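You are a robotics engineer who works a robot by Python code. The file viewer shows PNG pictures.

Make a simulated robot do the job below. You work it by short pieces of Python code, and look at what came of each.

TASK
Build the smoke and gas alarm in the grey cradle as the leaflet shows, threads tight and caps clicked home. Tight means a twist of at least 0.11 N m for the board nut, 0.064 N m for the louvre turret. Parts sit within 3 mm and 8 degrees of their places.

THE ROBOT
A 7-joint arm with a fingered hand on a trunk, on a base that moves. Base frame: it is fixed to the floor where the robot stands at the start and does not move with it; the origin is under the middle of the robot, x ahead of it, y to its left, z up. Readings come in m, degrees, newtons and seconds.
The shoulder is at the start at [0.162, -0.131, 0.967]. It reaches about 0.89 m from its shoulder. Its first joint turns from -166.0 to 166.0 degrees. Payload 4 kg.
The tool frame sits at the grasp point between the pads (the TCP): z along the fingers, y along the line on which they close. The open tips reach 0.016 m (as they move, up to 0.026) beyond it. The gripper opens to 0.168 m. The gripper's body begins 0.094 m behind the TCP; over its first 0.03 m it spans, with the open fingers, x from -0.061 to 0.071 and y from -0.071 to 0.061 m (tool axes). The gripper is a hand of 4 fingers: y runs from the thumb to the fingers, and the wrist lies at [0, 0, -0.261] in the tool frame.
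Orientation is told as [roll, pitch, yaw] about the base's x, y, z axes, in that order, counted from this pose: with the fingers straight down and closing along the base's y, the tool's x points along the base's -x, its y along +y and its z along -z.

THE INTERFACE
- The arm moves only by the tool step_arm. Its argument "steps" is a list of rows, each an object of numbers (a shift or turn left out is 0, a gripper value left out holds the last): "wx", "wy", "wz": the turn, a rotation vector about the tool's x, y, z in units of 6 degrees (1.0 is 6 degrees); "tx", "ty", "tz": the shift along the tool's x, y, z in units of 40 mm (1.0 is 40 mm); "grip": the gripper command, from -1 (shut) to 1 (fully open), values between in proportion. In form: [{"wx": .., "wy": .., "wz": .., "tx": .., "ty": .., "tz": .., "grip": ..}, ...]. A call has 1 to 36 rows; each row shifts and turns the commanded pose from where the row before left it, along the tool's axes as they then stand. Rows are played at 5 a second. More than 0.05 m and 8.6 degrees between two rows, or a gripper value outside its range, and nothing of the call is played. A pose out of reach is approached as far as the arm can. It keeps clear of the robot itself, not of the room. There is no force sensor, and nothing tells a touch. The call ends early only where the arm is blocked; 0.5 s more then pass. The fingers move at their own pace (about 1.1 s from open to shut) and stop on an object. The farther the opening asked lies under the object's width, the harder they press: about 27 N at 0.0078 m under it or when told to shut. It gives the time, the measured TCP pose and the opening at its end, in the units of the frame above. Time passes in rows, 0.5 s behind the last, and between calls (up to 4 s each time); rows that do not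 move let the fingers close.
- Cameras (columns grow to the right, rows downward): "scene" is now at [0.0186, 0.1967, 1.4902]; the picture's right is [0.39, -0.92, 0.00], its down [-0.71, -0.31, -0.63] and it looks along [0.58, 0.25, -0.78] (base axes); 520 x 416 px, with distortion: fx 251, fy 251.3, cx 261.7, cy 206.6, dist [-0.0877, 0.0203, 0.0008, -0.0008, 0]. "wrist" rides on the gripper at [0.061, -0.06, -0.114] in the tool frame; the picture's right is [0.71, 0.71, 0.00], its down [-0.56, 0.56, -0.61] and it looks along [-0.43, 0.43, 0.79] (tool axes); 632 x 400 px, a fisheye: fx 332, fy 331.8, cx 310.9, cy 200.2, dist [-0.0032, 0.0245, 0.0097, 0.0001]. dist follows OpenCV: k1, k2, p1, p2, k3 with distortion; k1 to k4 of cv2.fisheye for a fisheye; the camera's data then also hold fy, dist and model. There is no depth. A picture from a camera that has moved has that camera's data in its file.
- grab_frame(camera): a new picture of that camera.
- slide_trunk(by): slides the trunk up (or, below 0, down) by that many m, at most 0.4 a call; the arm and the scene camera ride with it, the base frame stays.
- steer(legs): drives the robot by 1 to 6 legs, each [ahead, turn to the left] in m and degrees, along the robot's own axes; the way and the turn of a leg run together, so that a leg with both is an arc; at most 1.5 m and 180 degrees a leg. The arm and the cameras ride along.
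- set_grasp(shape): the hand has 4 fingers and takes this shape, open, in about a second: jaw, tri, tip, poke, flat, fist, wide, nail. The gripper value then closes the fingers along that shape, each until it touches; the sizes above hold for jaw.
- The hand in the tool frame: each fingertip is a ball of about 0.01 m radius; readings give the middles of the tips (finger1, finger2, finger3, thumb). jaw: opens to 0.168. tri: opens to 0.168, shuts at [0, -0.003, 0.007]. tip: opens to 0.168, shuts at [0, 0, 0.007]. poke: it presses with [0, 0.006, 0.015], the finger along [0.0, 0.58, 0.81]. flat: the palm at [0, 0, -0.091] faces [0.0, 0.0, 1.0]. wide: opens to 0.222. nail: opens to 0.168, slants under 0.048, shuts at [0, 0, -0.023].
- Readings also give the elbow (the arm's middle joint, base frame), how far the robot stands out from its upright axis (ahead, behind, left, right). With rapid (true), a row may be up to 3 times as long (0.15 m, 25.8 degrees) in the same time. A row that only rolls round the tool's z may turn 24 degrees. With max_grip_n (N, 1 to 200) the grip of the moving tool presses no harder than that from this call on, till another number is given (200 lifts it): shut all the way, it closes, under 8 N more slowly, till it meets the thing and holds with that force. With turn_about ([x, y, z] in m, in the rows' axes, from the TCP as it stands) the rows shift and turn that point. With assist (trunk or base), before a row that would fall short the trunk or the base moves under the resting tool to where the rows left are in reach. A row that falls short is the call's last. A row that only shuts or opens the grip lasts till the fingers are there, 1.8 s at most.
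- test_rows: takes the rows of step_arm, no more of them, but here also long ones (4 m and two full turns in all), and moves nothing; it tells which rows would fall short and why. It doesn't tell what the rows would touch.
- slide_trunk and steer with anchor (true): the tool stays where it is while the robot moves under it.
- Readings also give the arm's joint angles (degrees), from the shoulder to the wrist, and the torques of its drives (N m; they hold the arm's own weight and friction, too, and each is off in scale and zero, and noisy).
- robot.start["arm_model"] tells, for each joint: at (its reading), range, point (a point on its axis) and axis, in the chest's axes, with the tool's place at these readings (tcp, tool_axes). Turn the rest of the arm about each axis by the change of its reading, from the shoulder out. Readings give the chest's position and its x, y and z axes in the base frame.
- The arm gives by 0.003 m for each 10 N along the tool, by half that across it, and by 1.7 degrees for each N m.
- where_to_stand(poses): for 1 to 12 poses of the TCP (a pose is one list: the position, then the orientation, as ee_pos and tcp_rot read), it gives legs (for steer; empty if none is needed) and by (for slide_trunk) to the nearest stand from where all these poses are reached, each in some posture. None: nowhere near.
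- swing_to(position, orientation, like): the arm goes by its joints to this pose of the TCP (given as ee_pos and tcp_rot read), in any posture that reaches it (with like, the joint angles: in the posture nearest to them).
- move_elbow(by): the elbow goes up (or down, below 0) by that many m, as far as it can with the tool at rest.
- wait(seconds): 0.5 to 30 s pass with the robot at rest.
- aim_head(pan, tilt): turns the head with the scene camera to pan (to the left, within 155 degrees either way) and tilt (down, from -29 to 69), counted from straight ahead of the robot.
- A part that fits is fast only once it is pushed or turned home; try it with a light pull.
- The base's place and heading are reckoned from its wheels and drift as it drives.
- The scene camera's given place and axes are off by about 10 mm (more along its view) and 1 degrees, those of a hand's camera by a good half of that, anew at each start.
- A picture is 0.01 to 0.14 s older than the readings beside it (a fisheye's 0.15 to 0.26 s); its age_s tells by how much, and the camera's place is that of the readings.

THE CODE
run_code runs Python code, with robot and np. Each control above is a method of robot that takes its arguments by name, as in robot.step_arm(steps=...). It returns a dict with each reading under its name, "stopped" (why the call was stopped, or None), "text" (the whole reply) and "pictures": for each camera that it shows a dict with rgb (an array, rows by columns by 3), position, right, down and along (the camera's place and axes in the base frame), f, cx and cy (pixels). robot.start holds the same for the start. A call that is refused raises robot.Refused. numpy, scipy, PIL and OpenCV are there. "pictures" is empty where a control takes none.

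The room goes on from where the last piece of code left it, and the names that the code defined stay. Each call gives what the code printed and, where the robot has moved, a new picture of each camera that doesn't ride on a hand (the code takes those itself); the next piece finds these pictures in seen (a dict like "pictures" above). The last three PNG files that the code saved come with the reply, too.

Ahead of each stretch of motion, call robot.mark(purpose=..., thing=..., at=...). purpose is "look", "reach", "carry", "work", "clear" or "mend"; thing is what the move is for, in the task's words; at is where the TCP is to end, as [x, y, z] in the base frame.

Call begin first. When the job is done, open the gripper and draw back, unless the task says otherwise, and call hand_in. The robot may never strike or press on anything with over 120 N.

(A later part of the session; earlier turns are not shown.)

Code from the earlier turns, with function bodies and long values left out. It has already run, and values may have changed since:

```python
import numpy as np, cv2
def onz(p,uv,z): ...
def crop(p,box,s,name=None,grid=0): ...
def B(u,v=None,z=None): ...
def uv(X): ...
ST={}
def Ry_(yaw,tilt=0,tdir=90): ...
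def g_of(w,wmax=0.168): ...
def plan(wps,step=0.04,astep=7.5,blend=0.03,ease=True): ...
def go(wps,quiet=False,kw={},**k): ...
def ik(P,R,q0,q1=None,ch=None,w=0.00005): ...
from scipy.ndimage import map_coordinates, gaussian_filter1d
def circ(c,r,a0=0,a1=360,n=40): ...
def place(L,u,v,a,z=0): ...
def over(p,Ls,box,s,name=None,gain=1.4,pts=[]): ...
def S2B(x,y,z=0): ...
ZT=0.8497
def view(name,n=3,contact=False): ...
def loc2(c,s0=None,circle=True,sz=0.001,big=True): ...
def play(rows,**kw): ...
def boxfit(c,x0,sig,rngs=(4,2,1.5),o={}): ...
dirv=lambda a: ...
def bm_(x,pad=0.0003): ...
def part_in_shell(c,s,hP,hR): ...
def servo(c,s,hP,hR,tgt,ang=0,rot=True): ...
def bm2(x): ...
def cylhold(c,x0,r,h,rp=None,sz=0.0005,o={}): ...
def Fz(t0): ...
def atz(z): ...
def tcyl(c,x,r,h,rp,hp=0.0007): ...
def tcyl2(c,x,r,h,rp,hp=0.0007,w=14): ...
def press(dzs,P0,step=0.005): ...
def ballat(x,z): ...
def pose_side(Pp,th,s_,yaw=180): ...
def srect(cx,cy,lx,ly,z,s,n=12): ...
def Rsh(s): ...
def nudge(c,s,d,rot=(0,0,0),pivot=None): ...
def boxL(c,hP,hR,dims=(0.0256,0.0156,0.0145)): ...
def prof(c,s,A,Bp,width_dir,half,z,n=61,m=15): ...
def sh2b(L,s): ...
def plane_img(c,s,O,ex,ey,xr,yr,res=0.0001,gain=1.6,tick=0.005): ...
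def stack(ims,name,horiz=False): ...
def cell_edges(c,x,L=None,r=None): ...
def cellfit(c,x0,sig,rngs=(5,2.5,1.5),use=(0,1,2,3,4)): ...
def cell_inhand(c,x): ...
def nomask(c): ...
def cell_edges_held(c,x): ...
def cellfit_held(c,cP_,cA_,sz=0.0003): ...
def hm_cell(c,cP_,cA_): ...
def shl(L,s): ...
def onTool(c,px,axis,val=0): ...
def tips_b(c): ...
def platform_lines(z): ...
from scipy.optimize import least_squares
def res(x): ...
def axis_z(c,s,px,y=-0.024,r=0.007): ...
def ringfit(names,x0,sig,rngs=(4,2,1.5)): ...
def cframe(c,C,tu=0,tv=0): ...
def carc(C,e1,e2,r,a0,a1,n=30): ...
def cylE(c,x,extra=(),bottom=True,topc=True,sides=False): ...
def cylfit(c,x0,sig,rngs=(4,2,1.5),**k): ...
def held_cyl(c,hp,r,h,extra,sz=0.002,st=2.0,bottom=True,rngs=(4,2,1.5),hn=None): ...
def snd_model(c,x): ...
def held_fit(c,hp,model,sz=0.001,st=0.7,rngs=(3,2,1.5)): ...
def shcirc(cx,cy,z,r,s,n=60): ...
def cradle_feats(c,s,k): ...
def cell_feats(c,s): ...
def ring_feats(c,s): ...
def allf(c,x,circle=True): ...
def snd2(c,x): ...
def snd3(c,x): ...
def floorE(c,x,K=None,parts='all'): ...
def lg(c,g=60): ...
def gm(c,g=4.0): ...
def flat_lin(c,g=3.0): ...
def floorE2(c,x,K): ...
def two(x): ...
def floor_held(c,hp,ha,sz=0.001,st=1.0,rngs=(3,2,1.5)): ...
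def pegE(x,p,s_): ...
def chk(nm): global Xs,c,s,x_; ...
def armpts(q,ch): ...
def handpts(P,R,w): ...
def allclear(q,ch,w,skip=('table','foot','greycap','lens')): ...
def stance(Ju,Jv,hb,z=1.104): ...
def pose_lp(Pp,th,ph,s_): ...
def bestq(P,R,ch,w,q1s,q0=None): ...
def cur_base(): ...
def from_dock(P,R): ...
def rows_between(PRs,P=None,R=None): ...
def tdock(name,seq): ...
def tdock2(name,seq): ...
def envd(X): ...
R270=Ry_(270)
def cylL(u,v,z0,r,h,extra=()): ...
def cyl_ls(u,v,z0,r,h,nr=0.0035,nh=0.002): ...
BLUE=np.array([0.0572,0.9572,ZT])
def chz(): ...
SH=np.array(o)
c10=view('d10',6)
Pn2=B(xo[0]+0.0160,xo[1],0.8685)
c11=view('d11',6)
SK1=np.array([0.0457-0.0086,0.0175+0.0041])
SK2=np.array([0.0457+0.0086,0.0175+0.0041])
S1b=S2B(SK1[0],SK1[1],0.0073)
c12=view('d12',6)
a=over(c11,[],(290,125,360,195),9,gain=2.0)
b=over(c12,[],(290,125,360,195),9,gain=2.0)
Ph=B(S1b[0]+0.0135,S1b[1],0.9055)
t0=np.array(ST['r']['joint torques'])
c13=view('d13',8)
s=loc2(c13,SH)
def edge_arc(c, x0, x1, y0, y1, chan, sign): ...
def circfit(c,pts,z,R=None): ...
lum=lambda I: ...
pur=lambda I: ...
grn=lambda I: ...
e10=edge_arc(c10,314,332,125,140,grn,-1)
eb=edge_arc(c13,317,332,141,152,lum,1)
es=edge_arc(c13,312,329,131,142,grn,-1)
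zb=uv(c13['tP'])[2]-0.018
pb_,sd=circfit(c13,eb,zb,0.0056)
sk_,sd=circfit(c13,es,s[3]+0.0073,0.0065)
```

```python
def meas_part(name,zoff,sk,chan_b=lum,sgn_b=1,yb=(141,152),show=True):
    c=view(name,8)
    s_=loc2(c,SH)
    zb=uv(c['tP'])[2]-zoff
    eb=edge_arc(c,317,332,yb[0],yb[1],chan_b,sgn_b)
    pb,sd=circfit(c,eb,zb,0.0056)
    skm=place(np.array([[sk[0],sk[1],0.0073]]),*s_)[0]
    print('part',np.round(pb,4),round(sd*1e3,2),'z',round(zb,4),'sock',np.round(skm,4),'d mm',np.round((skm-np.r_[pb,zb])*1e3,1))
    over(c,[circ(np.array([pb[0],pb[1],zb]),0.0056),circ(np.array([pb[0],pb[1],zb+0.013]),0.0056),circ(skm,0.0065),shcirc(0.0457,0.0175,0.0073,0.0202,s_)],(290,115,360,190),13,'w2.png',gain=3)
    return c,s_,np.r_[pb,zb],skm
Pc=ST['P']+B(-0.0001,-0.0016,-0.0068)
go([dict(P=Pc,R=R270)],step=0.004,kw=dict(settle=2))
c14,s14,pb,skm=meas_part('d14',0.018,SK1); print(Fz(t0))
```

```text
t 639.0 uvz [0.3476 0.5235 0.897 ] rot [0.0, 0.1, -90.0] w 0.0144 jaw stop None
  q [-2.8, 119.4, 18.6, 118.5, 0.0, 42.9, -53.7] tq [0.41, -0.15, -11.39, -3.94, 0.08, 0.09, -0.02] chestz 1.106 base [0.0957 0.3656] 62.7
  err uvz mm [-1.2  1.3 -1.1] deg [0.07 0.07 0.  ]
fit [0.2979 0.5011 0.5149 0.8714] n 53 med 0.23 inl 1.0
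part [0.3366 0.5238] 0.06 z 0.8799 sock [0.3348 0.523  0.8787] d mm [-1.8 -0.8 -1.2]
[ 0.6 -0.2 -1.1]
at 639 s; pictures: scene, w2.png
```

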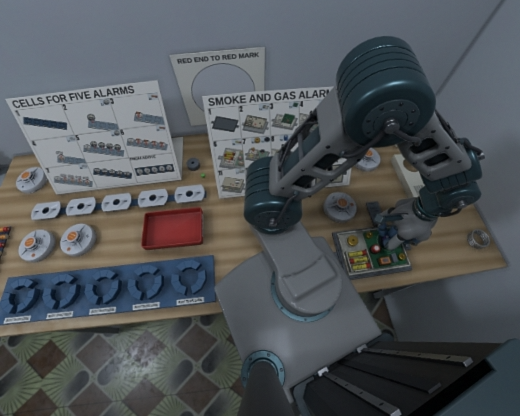

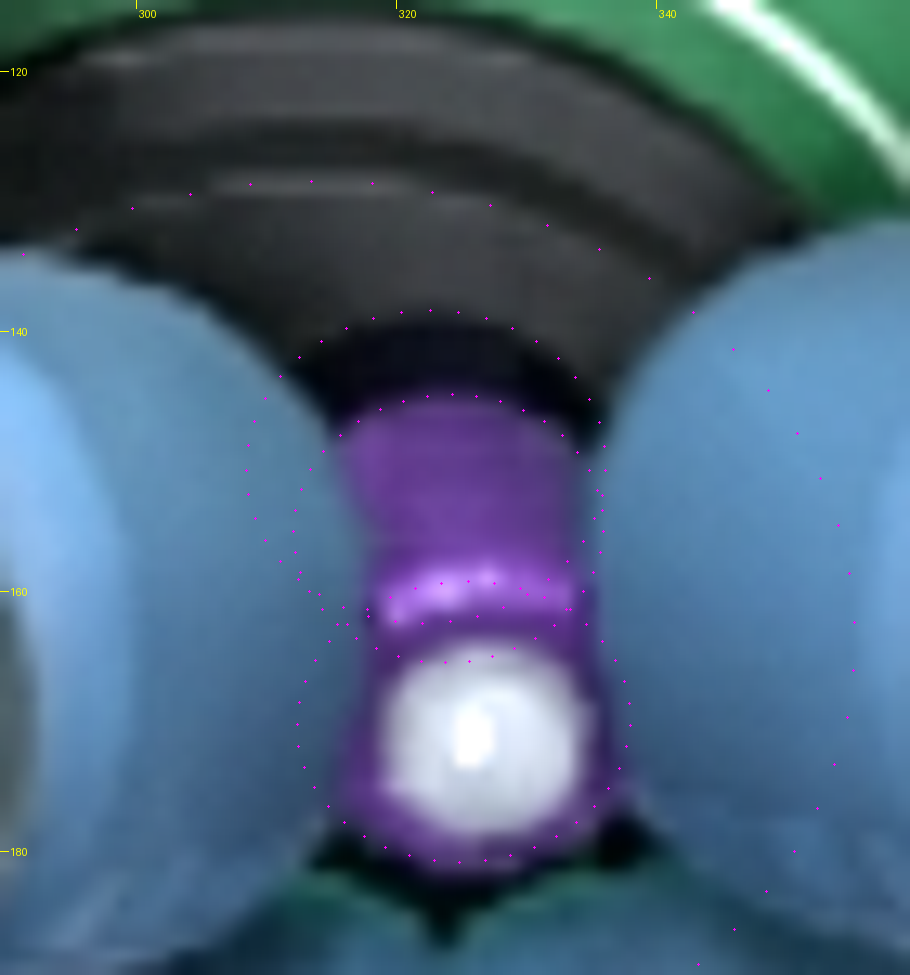

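```python
Pc=ST['P']+B(-0.0017,-0.0009,0.0)
go([dict(P=Pc,R=R270)],step=0.004,kw=dict(settle=2))
c15,s15,pb,skm=meas_part('d15',0.018,SK1); print(Fz(t0))
```

```text
t 639.9 uvz [0.3453 0.5233 0.898 ] rot [0.0, 0.1, -90.1] w 0.0144 jaw stop None
  q [-3.2, 119.8, 18.1, 119.3, 0.1, 42.6, -53.7] tq [-0.11, -0.44, -10.51, -3.21, 0.0, 0.43, -0.01] chestz 1.106 base [0.0957 0.3656] 62.7
  err uvz mm [-0.6  0.7  1. ] deg [ 0.07  0.07 -0.1 ]
fit [0.2984 0.5015 0.342  0.8715] n 59 med 0.14 inl 1.0
part [0.3335 0.5237] 0.06 z 0.8799 sock [0.3354 0.5233 0.8788] d mm [ 1.9 -0.4 -1.1]
[ 1.7 -0.8  0.2]
at 640 s; pictures: scene, w2.png
```

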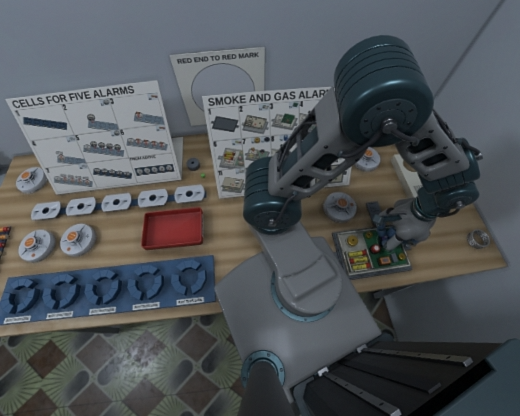

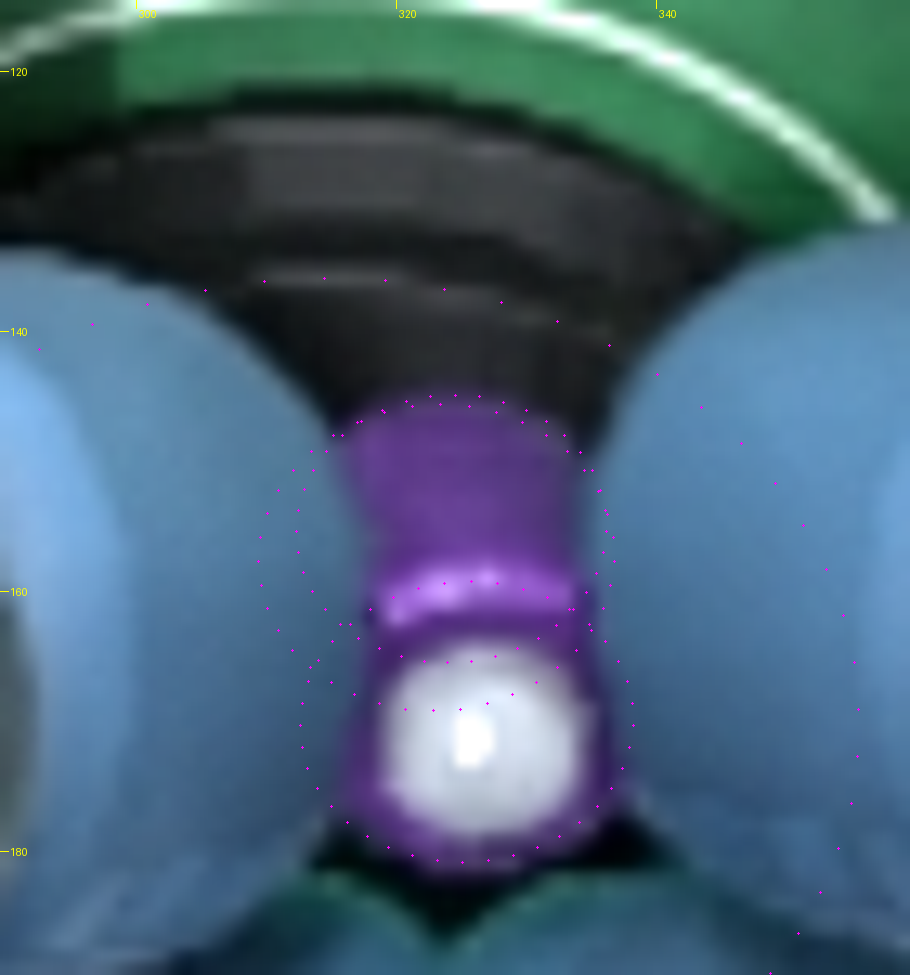

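```python
Pc=ST['P']+B(0.0009,-0.0005,-0.0012)
go([dict(P=Pc,R=R270)],step=0.004,kw=dict(settle=2))
c16,s16,pb,skm=meas_part('d16',0.018,SK1); print(Fz(t0))
```

```text
t 640.8 uvz [0.3454 0.5236 0.898 ] rot [-0.1, 0.1, -90.1] w 0.0144 jaw stop None
  q [-3.2, 119.7, 18.2, 119.2, 0.1, 42.6, -53.6] tq [0.01, -0.61, -10.65, -3.81, -0.29, 0.13, -0.03] chestz 1.106 base [0.0957 0.3656] 62.7
  err uvz mm [-0.8  0.8  1.2] deg [ 0.    0.14 -0.1 ]
fit [0.2986 0.5014 0.3784 0.8714] n 59 med 0.14 inl 1.0
part [0.3338 0.5239] 0.08 z 0.8798 sock [0.3355 0.5232 0.8787] d mm [ 1.8 -0.7 -1.1]
[ 0.3 -1.6  0.3]
at 641 s; pictures: scene, w2.png
```

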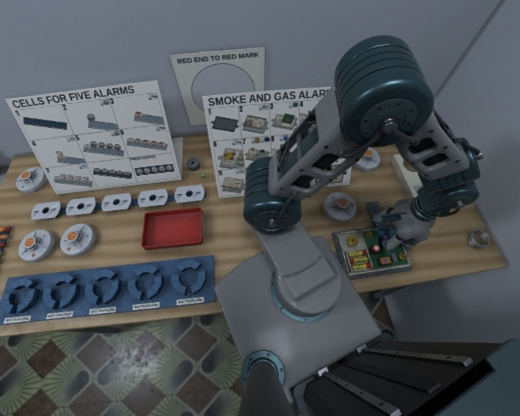

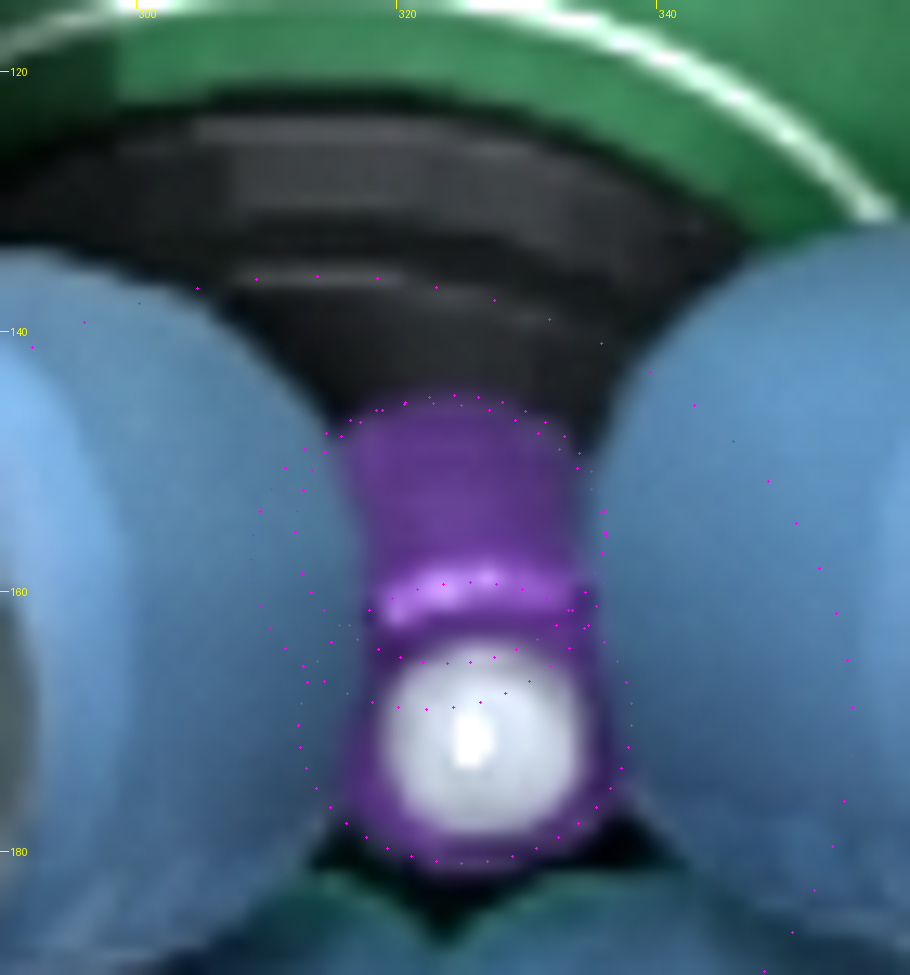

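```python
foot=np.array([0.0085,-0.0085,0.018])
R4=Ry_(270,4,0)
F0=ST['P']+R270@foot
Pc=F0+B(0.0008,-0.0003,0.0)-R4@foot
go([dict(P=Pc,R=R4)],step=0.004,astep=2,kw=dict(settle=2))
c17,s17,pb,skm=meas_part('d17',0.0172,SK1); print(Fz(t0))
```

```text
t 641.9 uvz [0.3446 0.5245 0.8964] rot [2.6, -2.8, -90.2] w 0.0144 jaw stop None
  q [-0.3, 118.1, 13.7, 126.0, -0.7, 36.5, -54.3] tq [0.13, -0.31, -10.15, -4.41, -0.01, -0.05, 0.02] chestz 1.1064 base [0.0957 0.3656] 62.7
  err uvz mm [-0.3  1.2 -2.4] deg [-0.14  0.18 -0.14]
fit [0.2993 0.5012 0.3369 0.8712] n 64 med 0.14 inl 1.0
part [0.3323 0.5248] 0.07 z 0.8812 sock [0.3362 0.523  0.8785] d mm [ 3.9 -1.7 -2.7]
[-0.6 -0.5  1.2]
at 642 s; pictures: scene, w2.png
```

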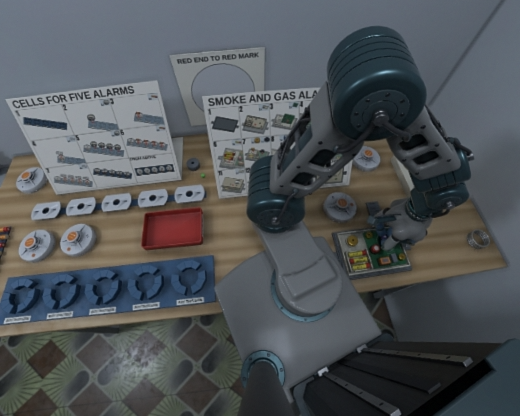

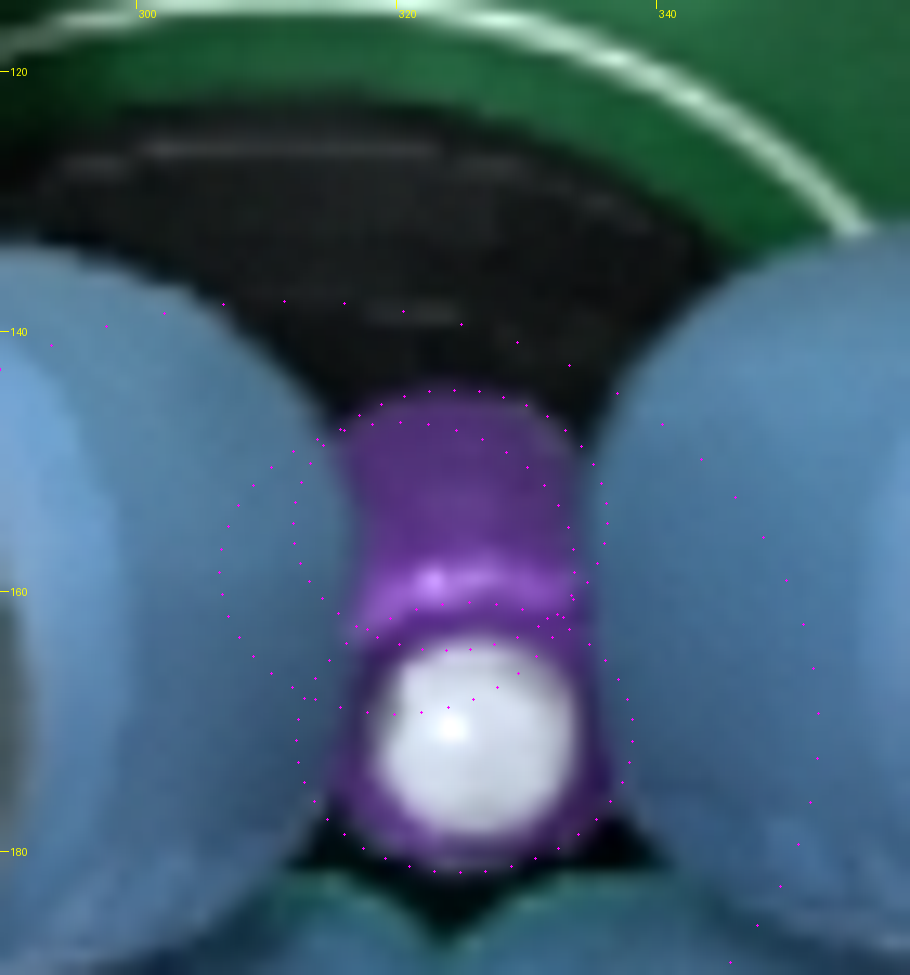

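```python
print(uv(ST['cP']),uv(ST['P']))
Pc=ST['cP']+B(0.0028,-0.0017,-0.0003)
go([dict(P=Pc,R=R4)],step=0.004,astep=2,kw=dict(settle=2))
c18,s18,pb,skm=meas_part('d18',0.0188,SK1); print(Fz(t0))
```

```text
[0.3449 0.5233 0.8988] [0.3446 0.5245 0.8964]
t 642.8 uvz [0.3464 0.5235 0.8972] rot [2.5, -2.6, -90.2] w 0.0143 jaw stop None
  q [0.2, 118.1, 14.1, 125.5, -0.8, 36.8, -54.8] tq [0.91, 0.25, -10.95, -5.01, 0.31, -0.68, 0.0] chestz 1.1064 base [0.0957 0.3656] 62.7
  err uvz mm [-1.3  1.9 -1.3] deg [-0.07  0.39 -0.15]
fit [0.3    0.5012 0.3553 0.8717] n 53 med 0.2 inl 1.0
part [0.3361 0.523 ] 0.08 z 0.8798 sock [0.3369 0.523  0.879 ] d mm [ 0.8 -0.  -0.8]
[-2.5  1.1  1.4]
at 643 s; pictures: scene, w2.png
```

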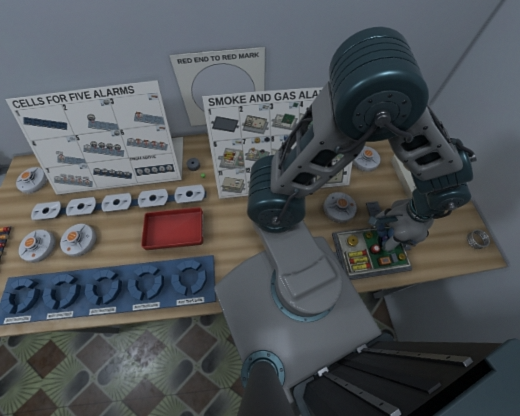

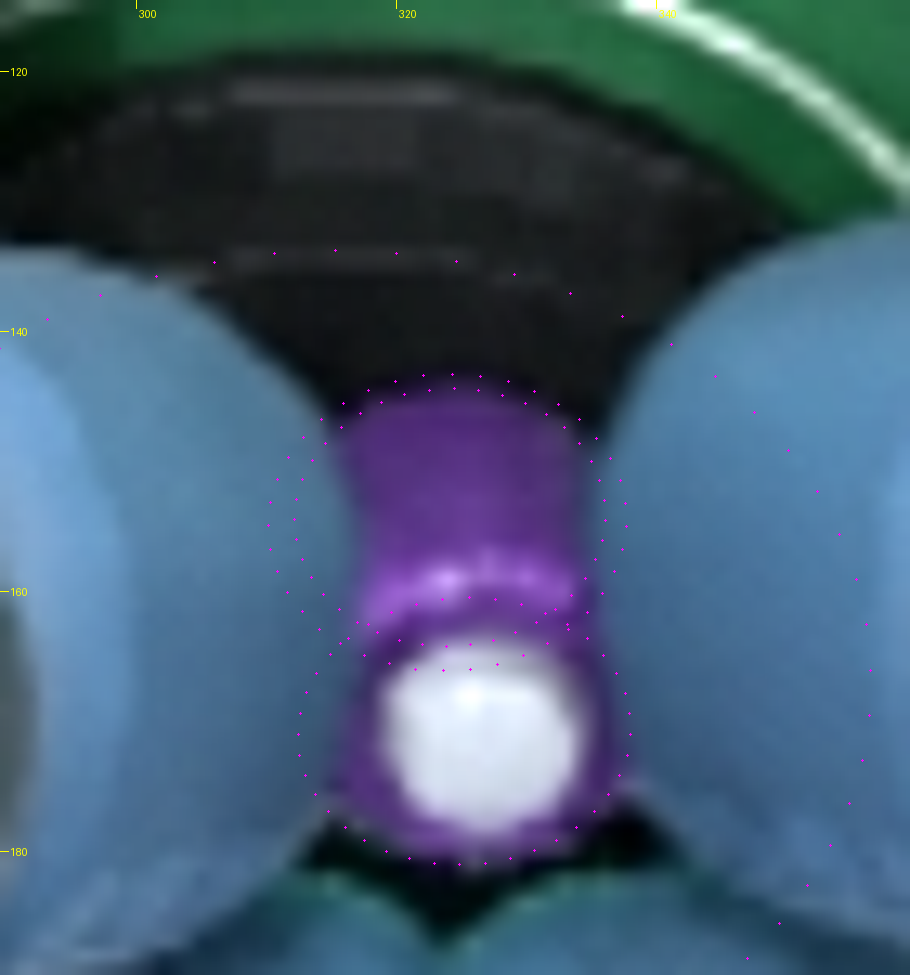

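```python
Pc=ST['cP']+B(0.0005,0,-0.0027)
go([dict(P=Pc,R=R4)],step=0.0015,astep=2,kw=dict(settle=2))
c19,s19,pb,skm=meas_part('d19',0.0188,SK1); print(Fz(t0), np.round(c19['tips'],4))
a=over(c18,[],(290,115,360,190),9,gain=3.0)
b=over(c19,[],(290,115,360,190),9,gain=3.0)
stack([a,b],'w3.png',horiz=True)
```

```text
t 643.9 uvz [0.3466 0.5233 0.8973] rot [2.5, -2.6, -90.3] w 0.0143 jaw stop None
  q [0.2, 117.9, 14.3, 125.4, -0.7, 36.8, -54.7] tq [0.89, -0.07, -9.6, -4.97, 0.22, -0.85, 0.0] chestz 1.1065 base [0.0957 0.3656] 62.7
  err uvz mm [-1.7  1.7  1.5] deg [-0.07  0.39 -0.25]
fit [0.2997 0.5015 0.3803 0.8705] n 54 med 0.21 inl 1.0
part [0.3363 0.5232] 0.08 z 0.878 sock [0.3366 0.5234 0.8778] d mm [ 0.4  0.2 -0.2]
[-3.7  0.9  5.1] [[ 0.0204  0.      0.0073]
 [-0.0002  0.0103  0.0072]
 [-0.01   -0.0005  0.0075]
 [ 0.0002 -0.0177  0.0057]]
at 644 s; pictures: scene, w2.png, w3.png
```

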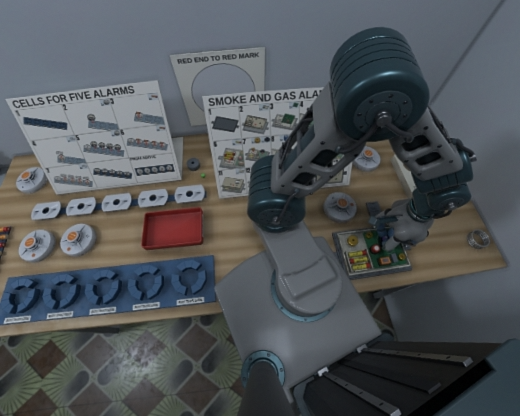

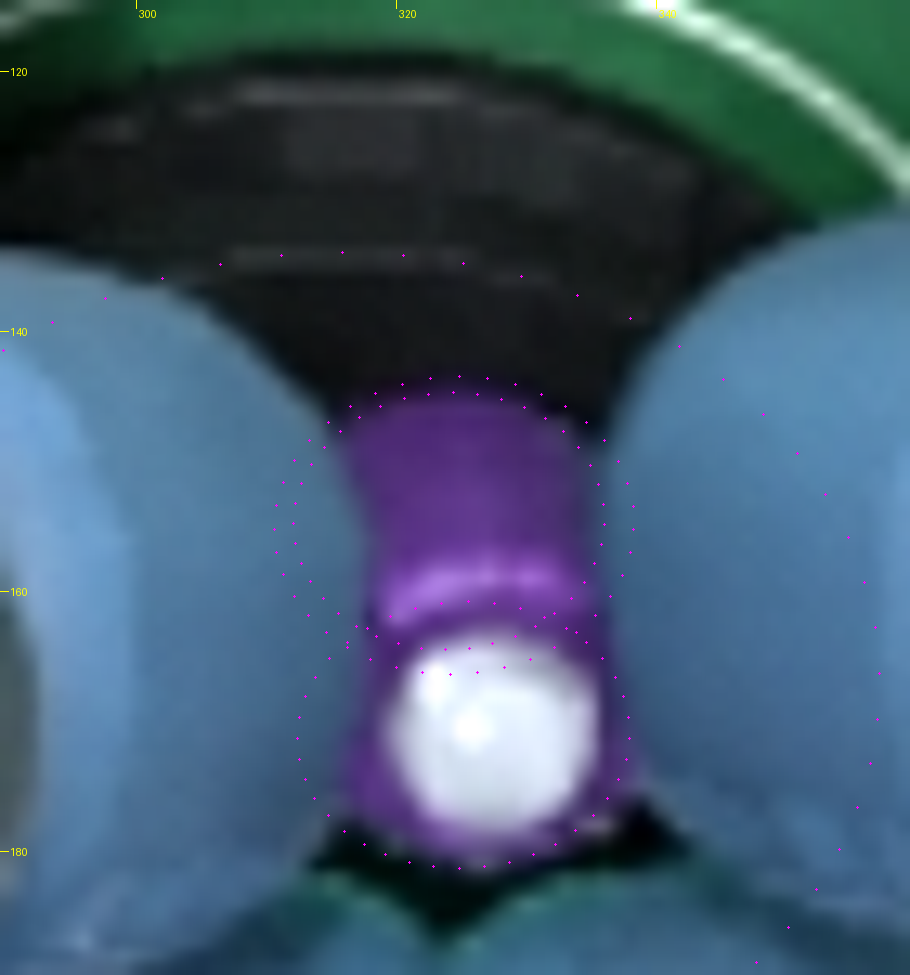

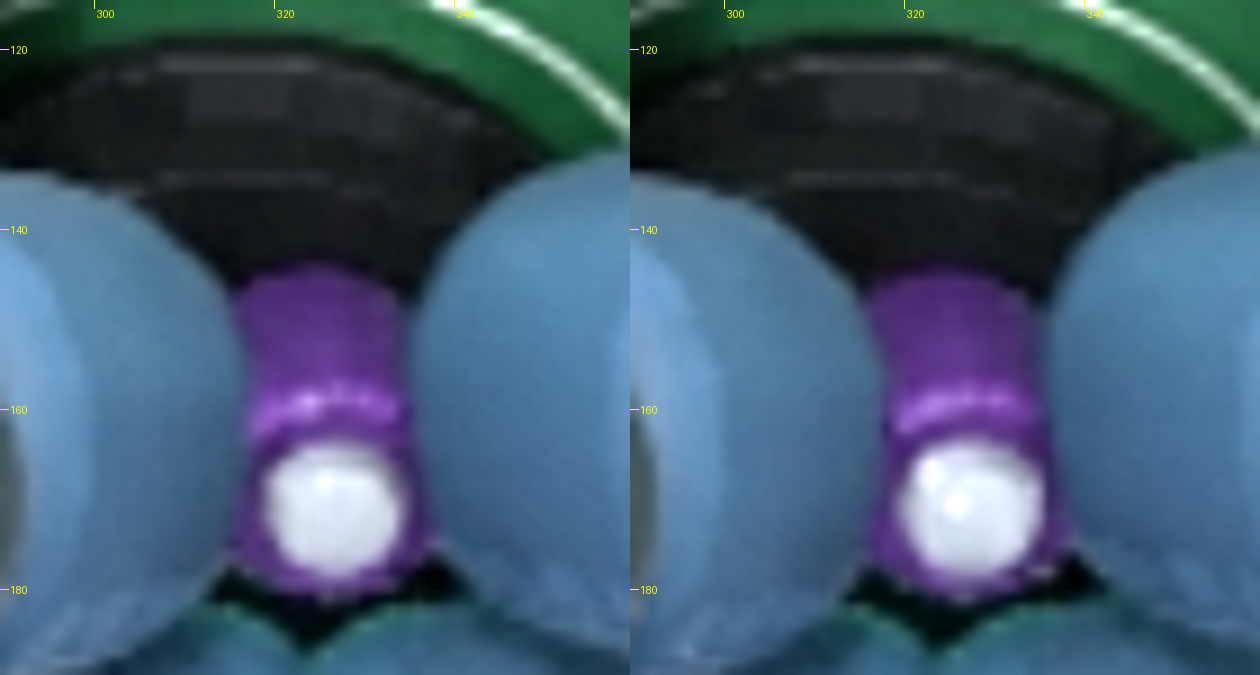

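```python
Pc=ST['cP']+B(0.0005,0.0003,0.0035)
go([dict(P=Pc,R=R4)],step=0.004,astep=2,kw=dict(settle=3,max_grip_n=1))
c20,s20,pb,skm=meas_part('d20',0.0188,SK1,yb=(138,150)); print(Fz(t0), np.round(c20['tips'],4))
a=over(c19,[],(290,115,360,190),9,gain=3.0)
b=over(c20,[],(290,115,360,190),9,gain=3.0)
stack([a,b],'w3.png',horiz=True)
```

```text
t 645.1 uvz [0.3474 0.5233 0.8987] rot [2.7, -2.8, -90.2] w 0.015 jaw stop None
  q [0.3, 117.8, 14.1, 125.2, -0.7, 36.9, -54.5] tq [-0.05, 0.0, -10.56, -4.04, 0.06, -0.1, 0.01] chestz 1.1064 base [0.0957 0.3656] 62.7
  err uvz mm [-1.3  1.4 -0.6] deg [-0.07  0.11 -0.14]
fit [0.2984 0.5011 0.614  0.8714] n 56 med 0.28 inl 1.0
part [0.3359 0.5231] 0.05 z 0.8806 sock [0.3352 0.5231 0.8787] d mm [-0.7 -0.  -1.9]
[-0.4 -0.2  1.1] [[ 0.0204  0.      0.0073]
 [-0.0001  0.0107  0.0067]
 [-0.0107 -0.0004  0.0073]
 [ 0.0002 -0.0197  0.0065]]
at 645 s; pictures: scene, w2.png, w3.png
```

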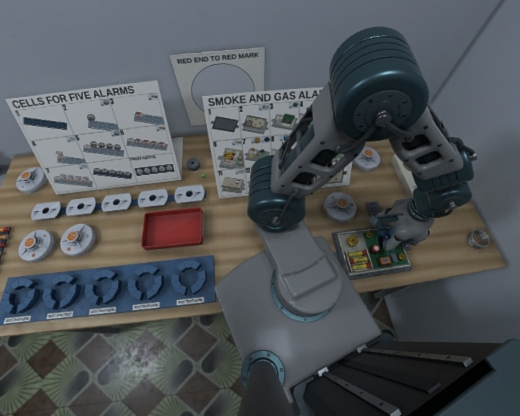

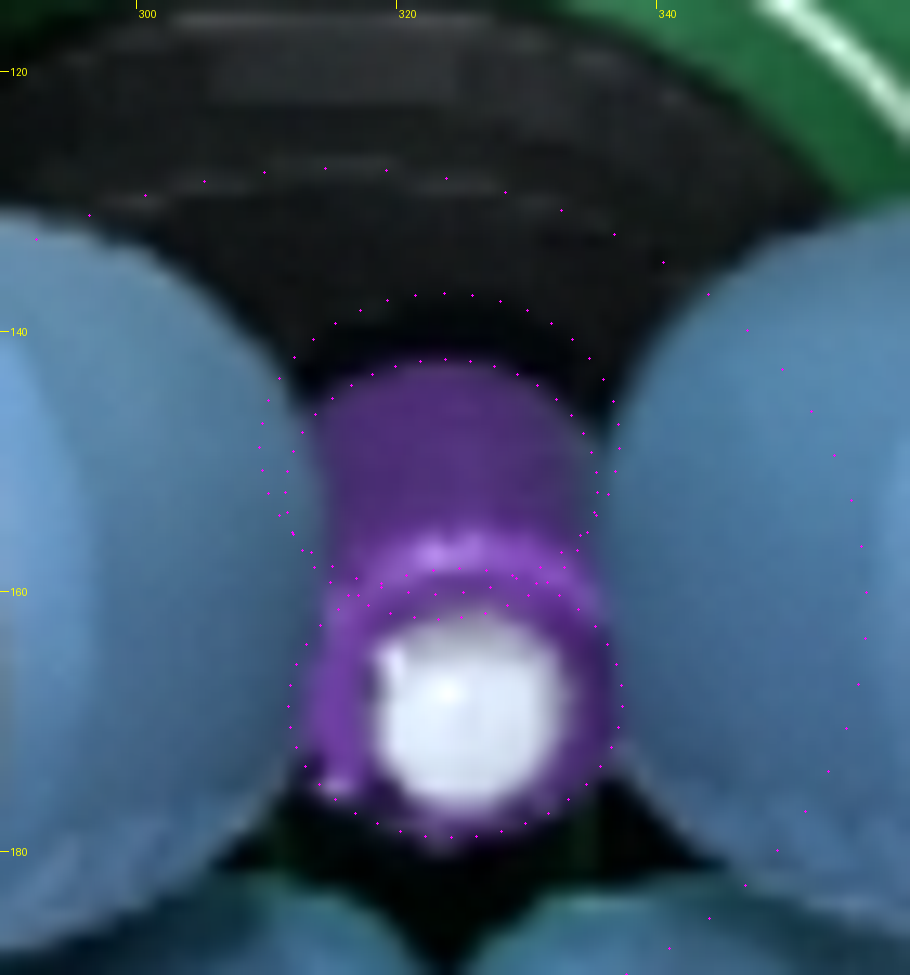

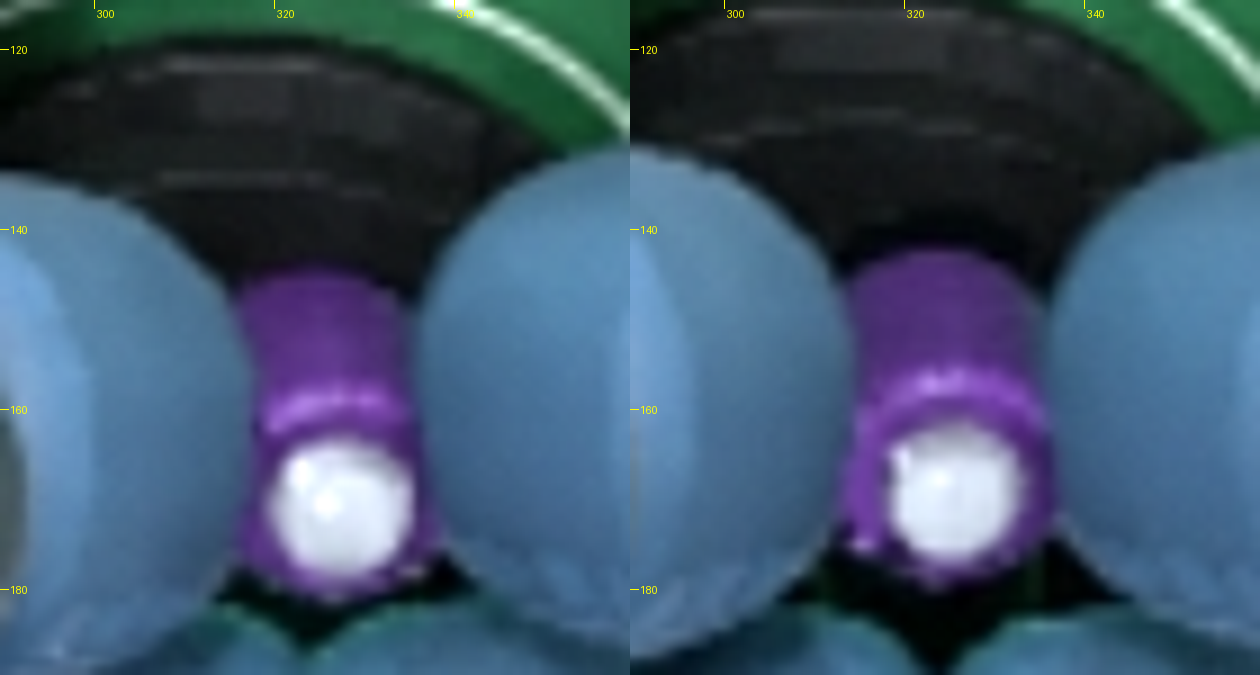

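```python
robot.mark(purpose="clear",thing="purple part",at=list(map(float,ST['cP'])))
rows=[dict(grip=float(g_of(w_))) for w_ in (0.016,0.020,0.024,0.028,0.032)]+[dict(grip=float(g_of(0.032)))]
r=play(rows)
c21=view('d21',8); s21=loc2(c21,SH)
print(np.round(c21['tips'],4))
sk=place(np.array([[SK1[0],SK1[1],0.0073]]),*s21)[0]
over(c21,[circ(sk,0.0065),circ(sk+[0,0,0.008],0.0056),circ(sk+[0,0,0.0095],0.0033)],(285,110,365,195),11,'w2.png',gain=3)
```

```text
t 646.9 q7 -54.5 P [0.3474 0.5235 0.8986] err [-1.3  1.6 -0.7] tq [0.23, 0.0, -10.68, -4.32, 0.02, -0.04, 0.01] tips [[26, 0, 7], [0, 26, 6], [-25, 0, 6], [0, -26, 7]]
fit [0.2986 0.501  0.5056 0.8717] n 61 med 0.21 inl 1.0
[[ 0.0259 -0.0002  0.0072]
 [-0.0001  0.0262  0.0058]
 [-0.0246  0.0002  0.0057]
 [ 0.0003 -0.0261  0.0066]]
at 647 s; pictures: scene, w2.png
```

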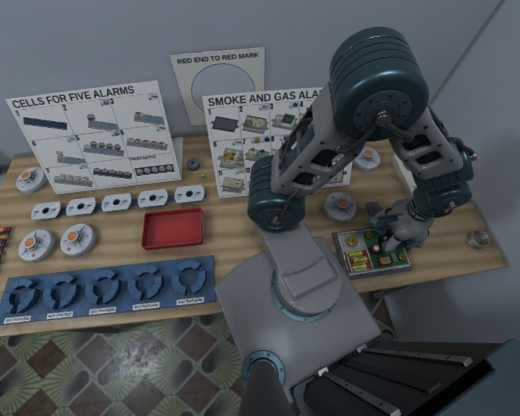

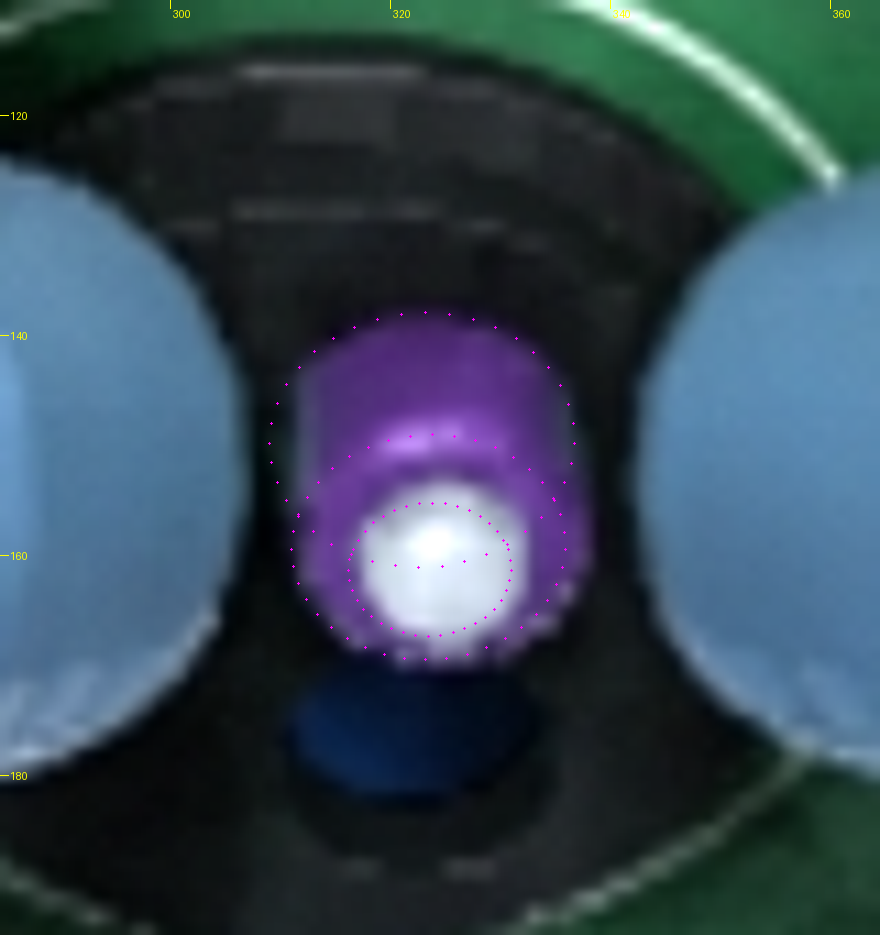

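```python
SH=np.array([0.2988,0.5012,0.45,0.8714])
ub=BLUE[0]+0.0158
robot.mark(purpose="reach",thing="blue part",at=list(map(float,B(ub,0.9565,0.8695))))
Pc=ST['cP'].copy()
go([dict(P=Pc+np.array([0,0,0.035]),R=R4),dict(P=B(0.30,0.57,1.0),R=R270),dict(P=B(0.16,0.73,1.12),R=R270),dict(P=B(0.085,0.86,1.178),R=R270),dict(P=B(ub,0.936,1.165),R=R270),dict(P=B(ub,0.941,1.12),R=R270)],step=0.04,kw=dict(settle=2,max_grip_n=200))
c22=view('d22',4)
print(uv(c22['tP']),allclear(np.array(ST['r']['joint angles']),None,0.032))
over(c22,cyl_ls(*BLUE,0.0057,0.013),(200,0,440,200),5,'w2.png',gain=1.5)
```

```text
t 651.4 uvz [0.0741 0.9412 1.12  ] rot [0.0, 0.0, -90.2] w 0.0334 jaw stop None
  q [-21.5, 54.1, 19.7, 69.7, 2.9, 90.6, 27.6] tq [0.56, -0.09, -13.79, -5.44, -0.07, -0.08, 0.03] chestz 1.1065 base [0.0957 0.3656] 62.7
  err uvz mm [1.1 0.2 0. ] deg [ 0.   0.  -0.2]
[0.0733 0.9415 1.1204] {'l1': (26.7, 'fing'), 'l2': (239.1, 'cam'), 'wall': (13.5, 'fing'), 'rwall': (563.9, 'fing'), 'rib': (87.0, 'fing')}
at 651 s; pictures: scene, w2.png
```

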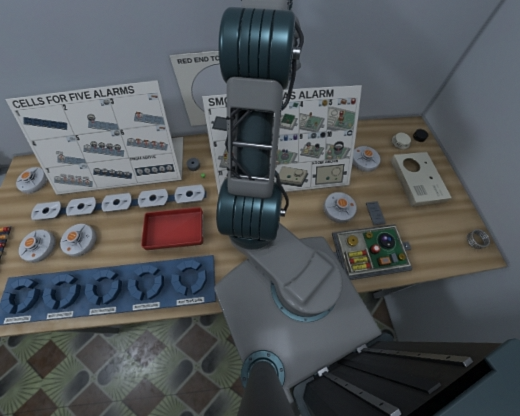

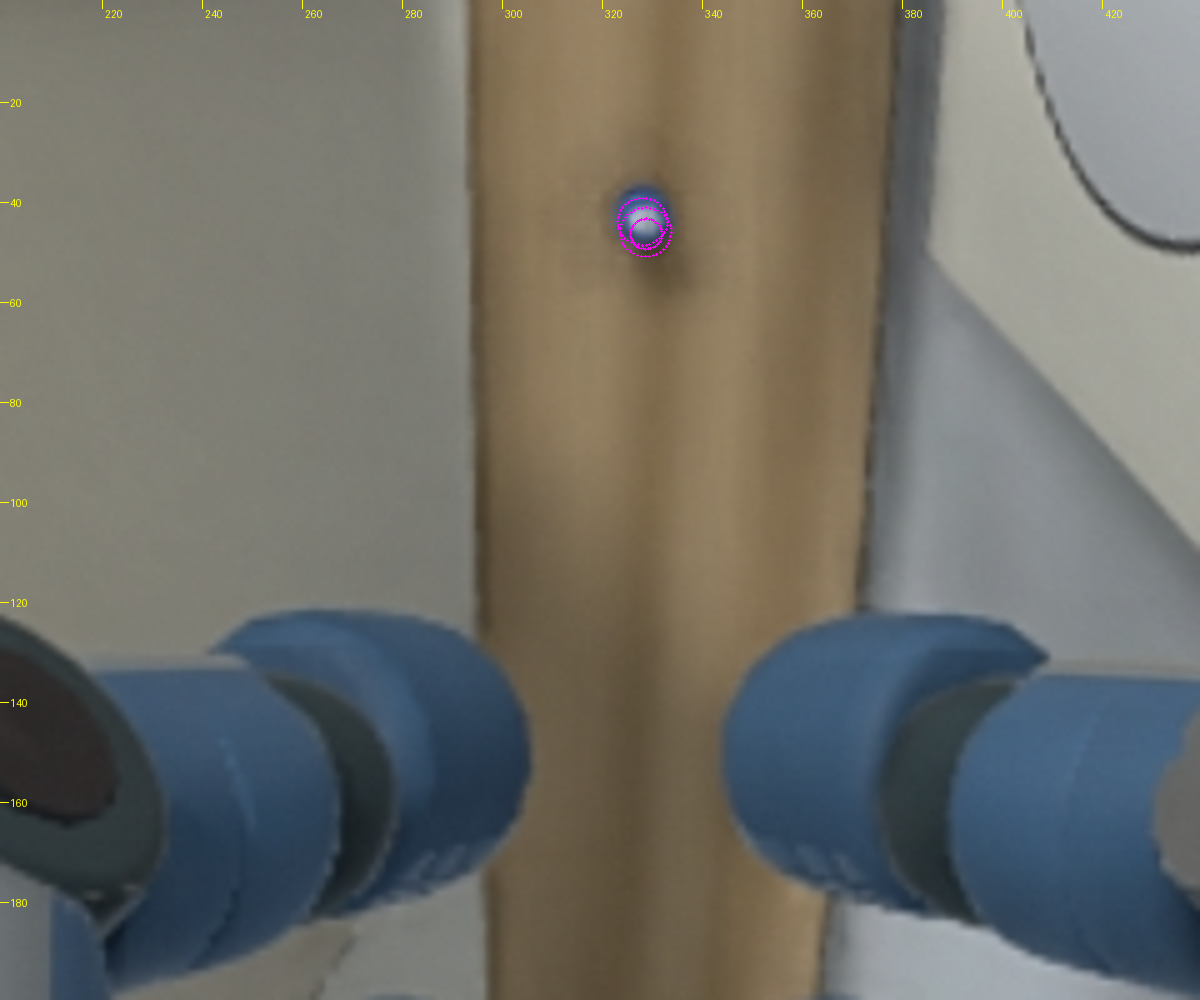

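```python
Rb=Ry_(270,2.5,90); print(uv(Rb[:,2]))
ub=0.056+0.0158
wps=[dict(P=B(ub,0.942,1.04),R=R270),dict(P=B(ub,0.949,0.94),R=Ry_(270,1.5,90)),dict(P=B(ub,0.9545,0.888),R=Rb)]
q=np.array(ST['r']['joint angles'])
for pp_ in plan(wps+[dict(P=B(ub,0.956,0.8695),R=Rb)],step=0.03):
    o=ik(pp_[0],pp_[1],q); q=o[0]; a_=allclear(q,None,0.033)
    print(np.round(uv(pp_[0]),3),a_['l1'],a_['wall'],a_['rib'])
go(wps,step=0.028,kw=dict(settle=2))
t0=np.array(ST['r']['joint torques'])
c23=view('d23',8)
print(uv(c23['tP']),allclear(np.array(ST['r']['joint angles']),None,0.033))
over(c23,cyl_ls(0.056,0.957,ZT,0.0057,0.013),(275,90,375,190),9,'w2.png',gain=2.5)
crop(c23,(0,0,632,400),2,'w.png',grid=20)
```

```text
[ 0.      0.0436 -0.999 ]
[0.073 0.941 1.113] (23.0, 'fing') (13.8, 'fing') (84.0, 'fing')
[0.073 0.941 1.093] (14.2, 'fing') (13.5, 'fing') (79.9, 'fing')
[0.072 0.942 1.065] (7.7, 'fing') (13.2, 'fing') (74.4, 'fing')
[0.072 0.943 1.037] (15.8, 'fing') (12.3, 'fing') (69.4, 'fing')
[0.072 0.944 1.009] (19.0, 'palm') (11.0, 'fing') (65.1, 'fing')
[0.072 0.946 0.98 ] (24.2, 'palm') (9.4, 'fing') (61.4, 'fing')
[0.072 0.948 0.952] (33.0, 'j7') (7.6, 'fing') (58.0, 'fing')
[0.072 0.951 0.924] (31.1, 'j7') (5.5, 'fing') (55.2, 'fing')
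[0.072 0.954 0.896] (25.9, 'j7') (3.1, 'fing') (52.9, 'fing')
[0.072 0.955 0.877] (18.0, 'J5') (1.4, 'fing') (51.5, 'fing')
[0.072 0.956 0.87 ] (12.9, 'J5') (0.8, 'fing') (51.1, 'fing')
t 654.0 uvz [0.0713 0.9564 0.8872] rot [1.8, 1.6, -90.2] w 0.0334 jaw stop None
  q [-24.6, 58.0, 33.5, 96.4, -0.7, 47.7, 30.3] tq [-0.1, -0.12, -15.63, -5.12, -0.01, -0.03, 0.02] chestz 1.1059 base [0.0957 0.3656] 62.7
  err uvz mm [-0.5  1.9 -0.8] deg [-0.1  -0.14 -0.23]
[0.0713 0.9558 0.8881] {'l1': (28.0, 'j7'), 'l2': (204.7, 'cam'), 'wall': (1.0, 'fing'), 'rwall': (565.9, 'fing'), 'rib': (53.0, 'fing')}
at 654 s; pictures: scene, w2.png, w.png
```

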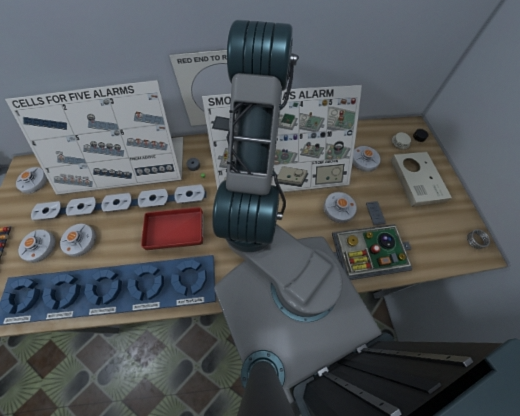

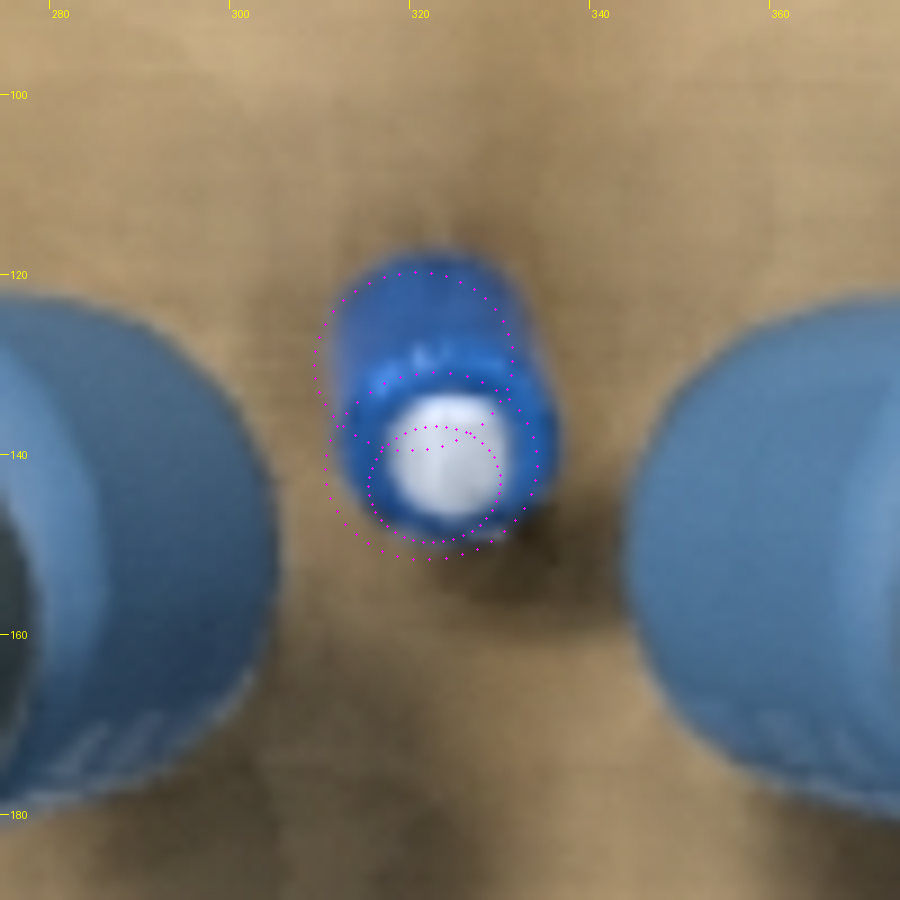

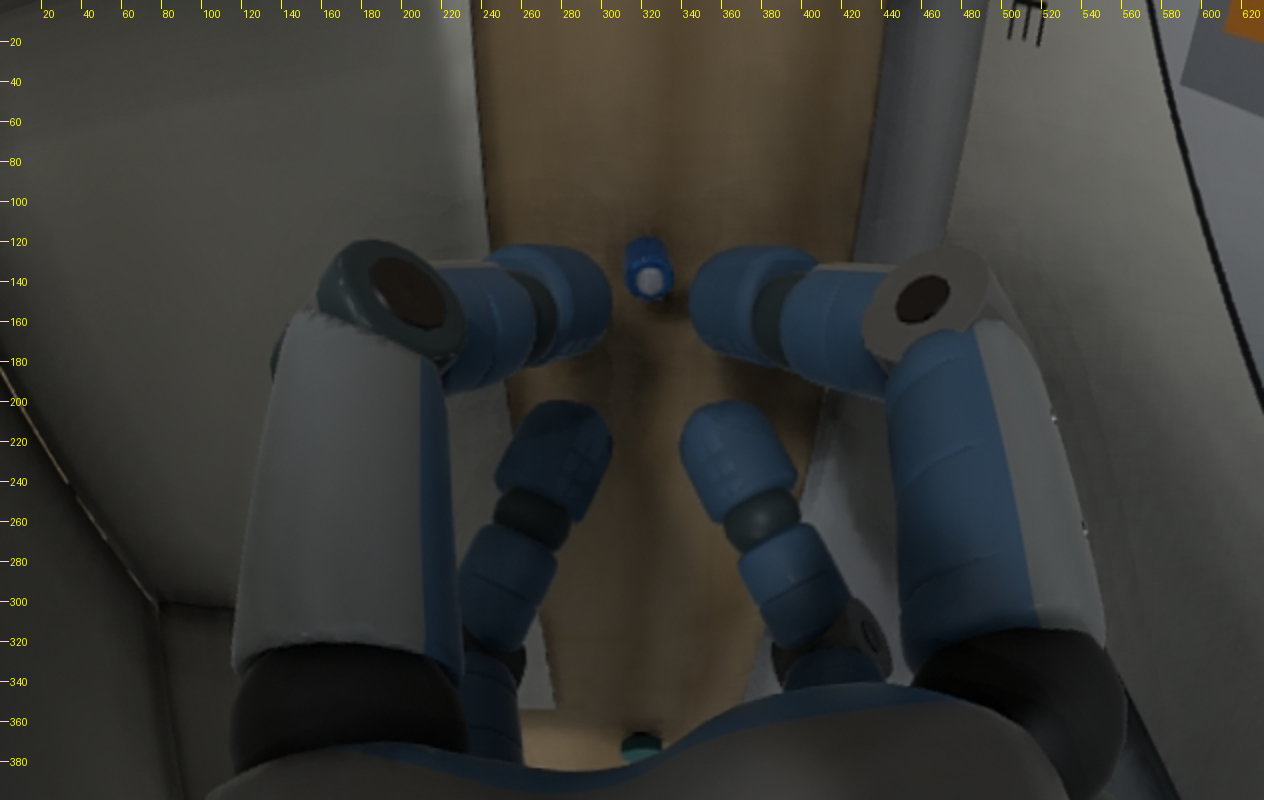

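```python
redc=lambda I:I[...,0]
e=edge_arc(c23,314,331,112,124,redc,-1); xb_,sd=circfit(c23,e,ZT,0.0057); print(xb_,sd)
tgt=B(xb_[0]+0.0158,xb_[1]-0.0010,0.8700)
Pc=ST['cP']+(tgt-c23['tP'])
go([dict(P=Pc,R=Rb)],step=0.008,kw=dict(settle=2))
c24=view('d24',8)
print(uv(c24['tP']),Fz(t0))
tipsB=np.array([uv(c24['tP']+c24['tR']@t) for t in np.array(c24['tips'])]); print(np.round(tipsB,4))
e=edge_arc(c24,315,331,128,142,redc,-1); xb2_,sd=circfit(c24,e,ZT,0.0057); print(xb2_,sd)
over(c24,cyl_ls(xb2_[0],xb2_[1],ZT,0.0057,0.013),(275,105,375,205),9,'w2.png',gain=2.5)
```

```text
[0.0547 0.9581] 8.743771922377488e-05
t 655.3 uvz [0.0713 0.9566 0.8698] rot [1.8, 1.6, -90.2] w 0.0334 jaw stop None
  q [-24.5, 57.6, 36.1, 96.5, -0.7, 44.9, 30.4] tq [0.54, -0.07, -15.73, -4.84, -0.04, -0.09, -0.01] chestz 1.1059 base [0.0957 0.3656] 62.7
  err uvz mm [ 0.2  0.8 -0.1] deg [-0.1  -0.14 -0.23]
[0.071  0.9572 0.8702] [-0.3 -0.1  0.5]
[[0.0526 0.9757 0.8638]
 [0.0896 0.9758 0.8653]
 [0.0885 0.9402 0.8638]
 [0.0523 0.9393 0.8628]]
[0.0553 0.9568] 0.00011039685372259304
at 655 s; pictures: scene, w2.png
```

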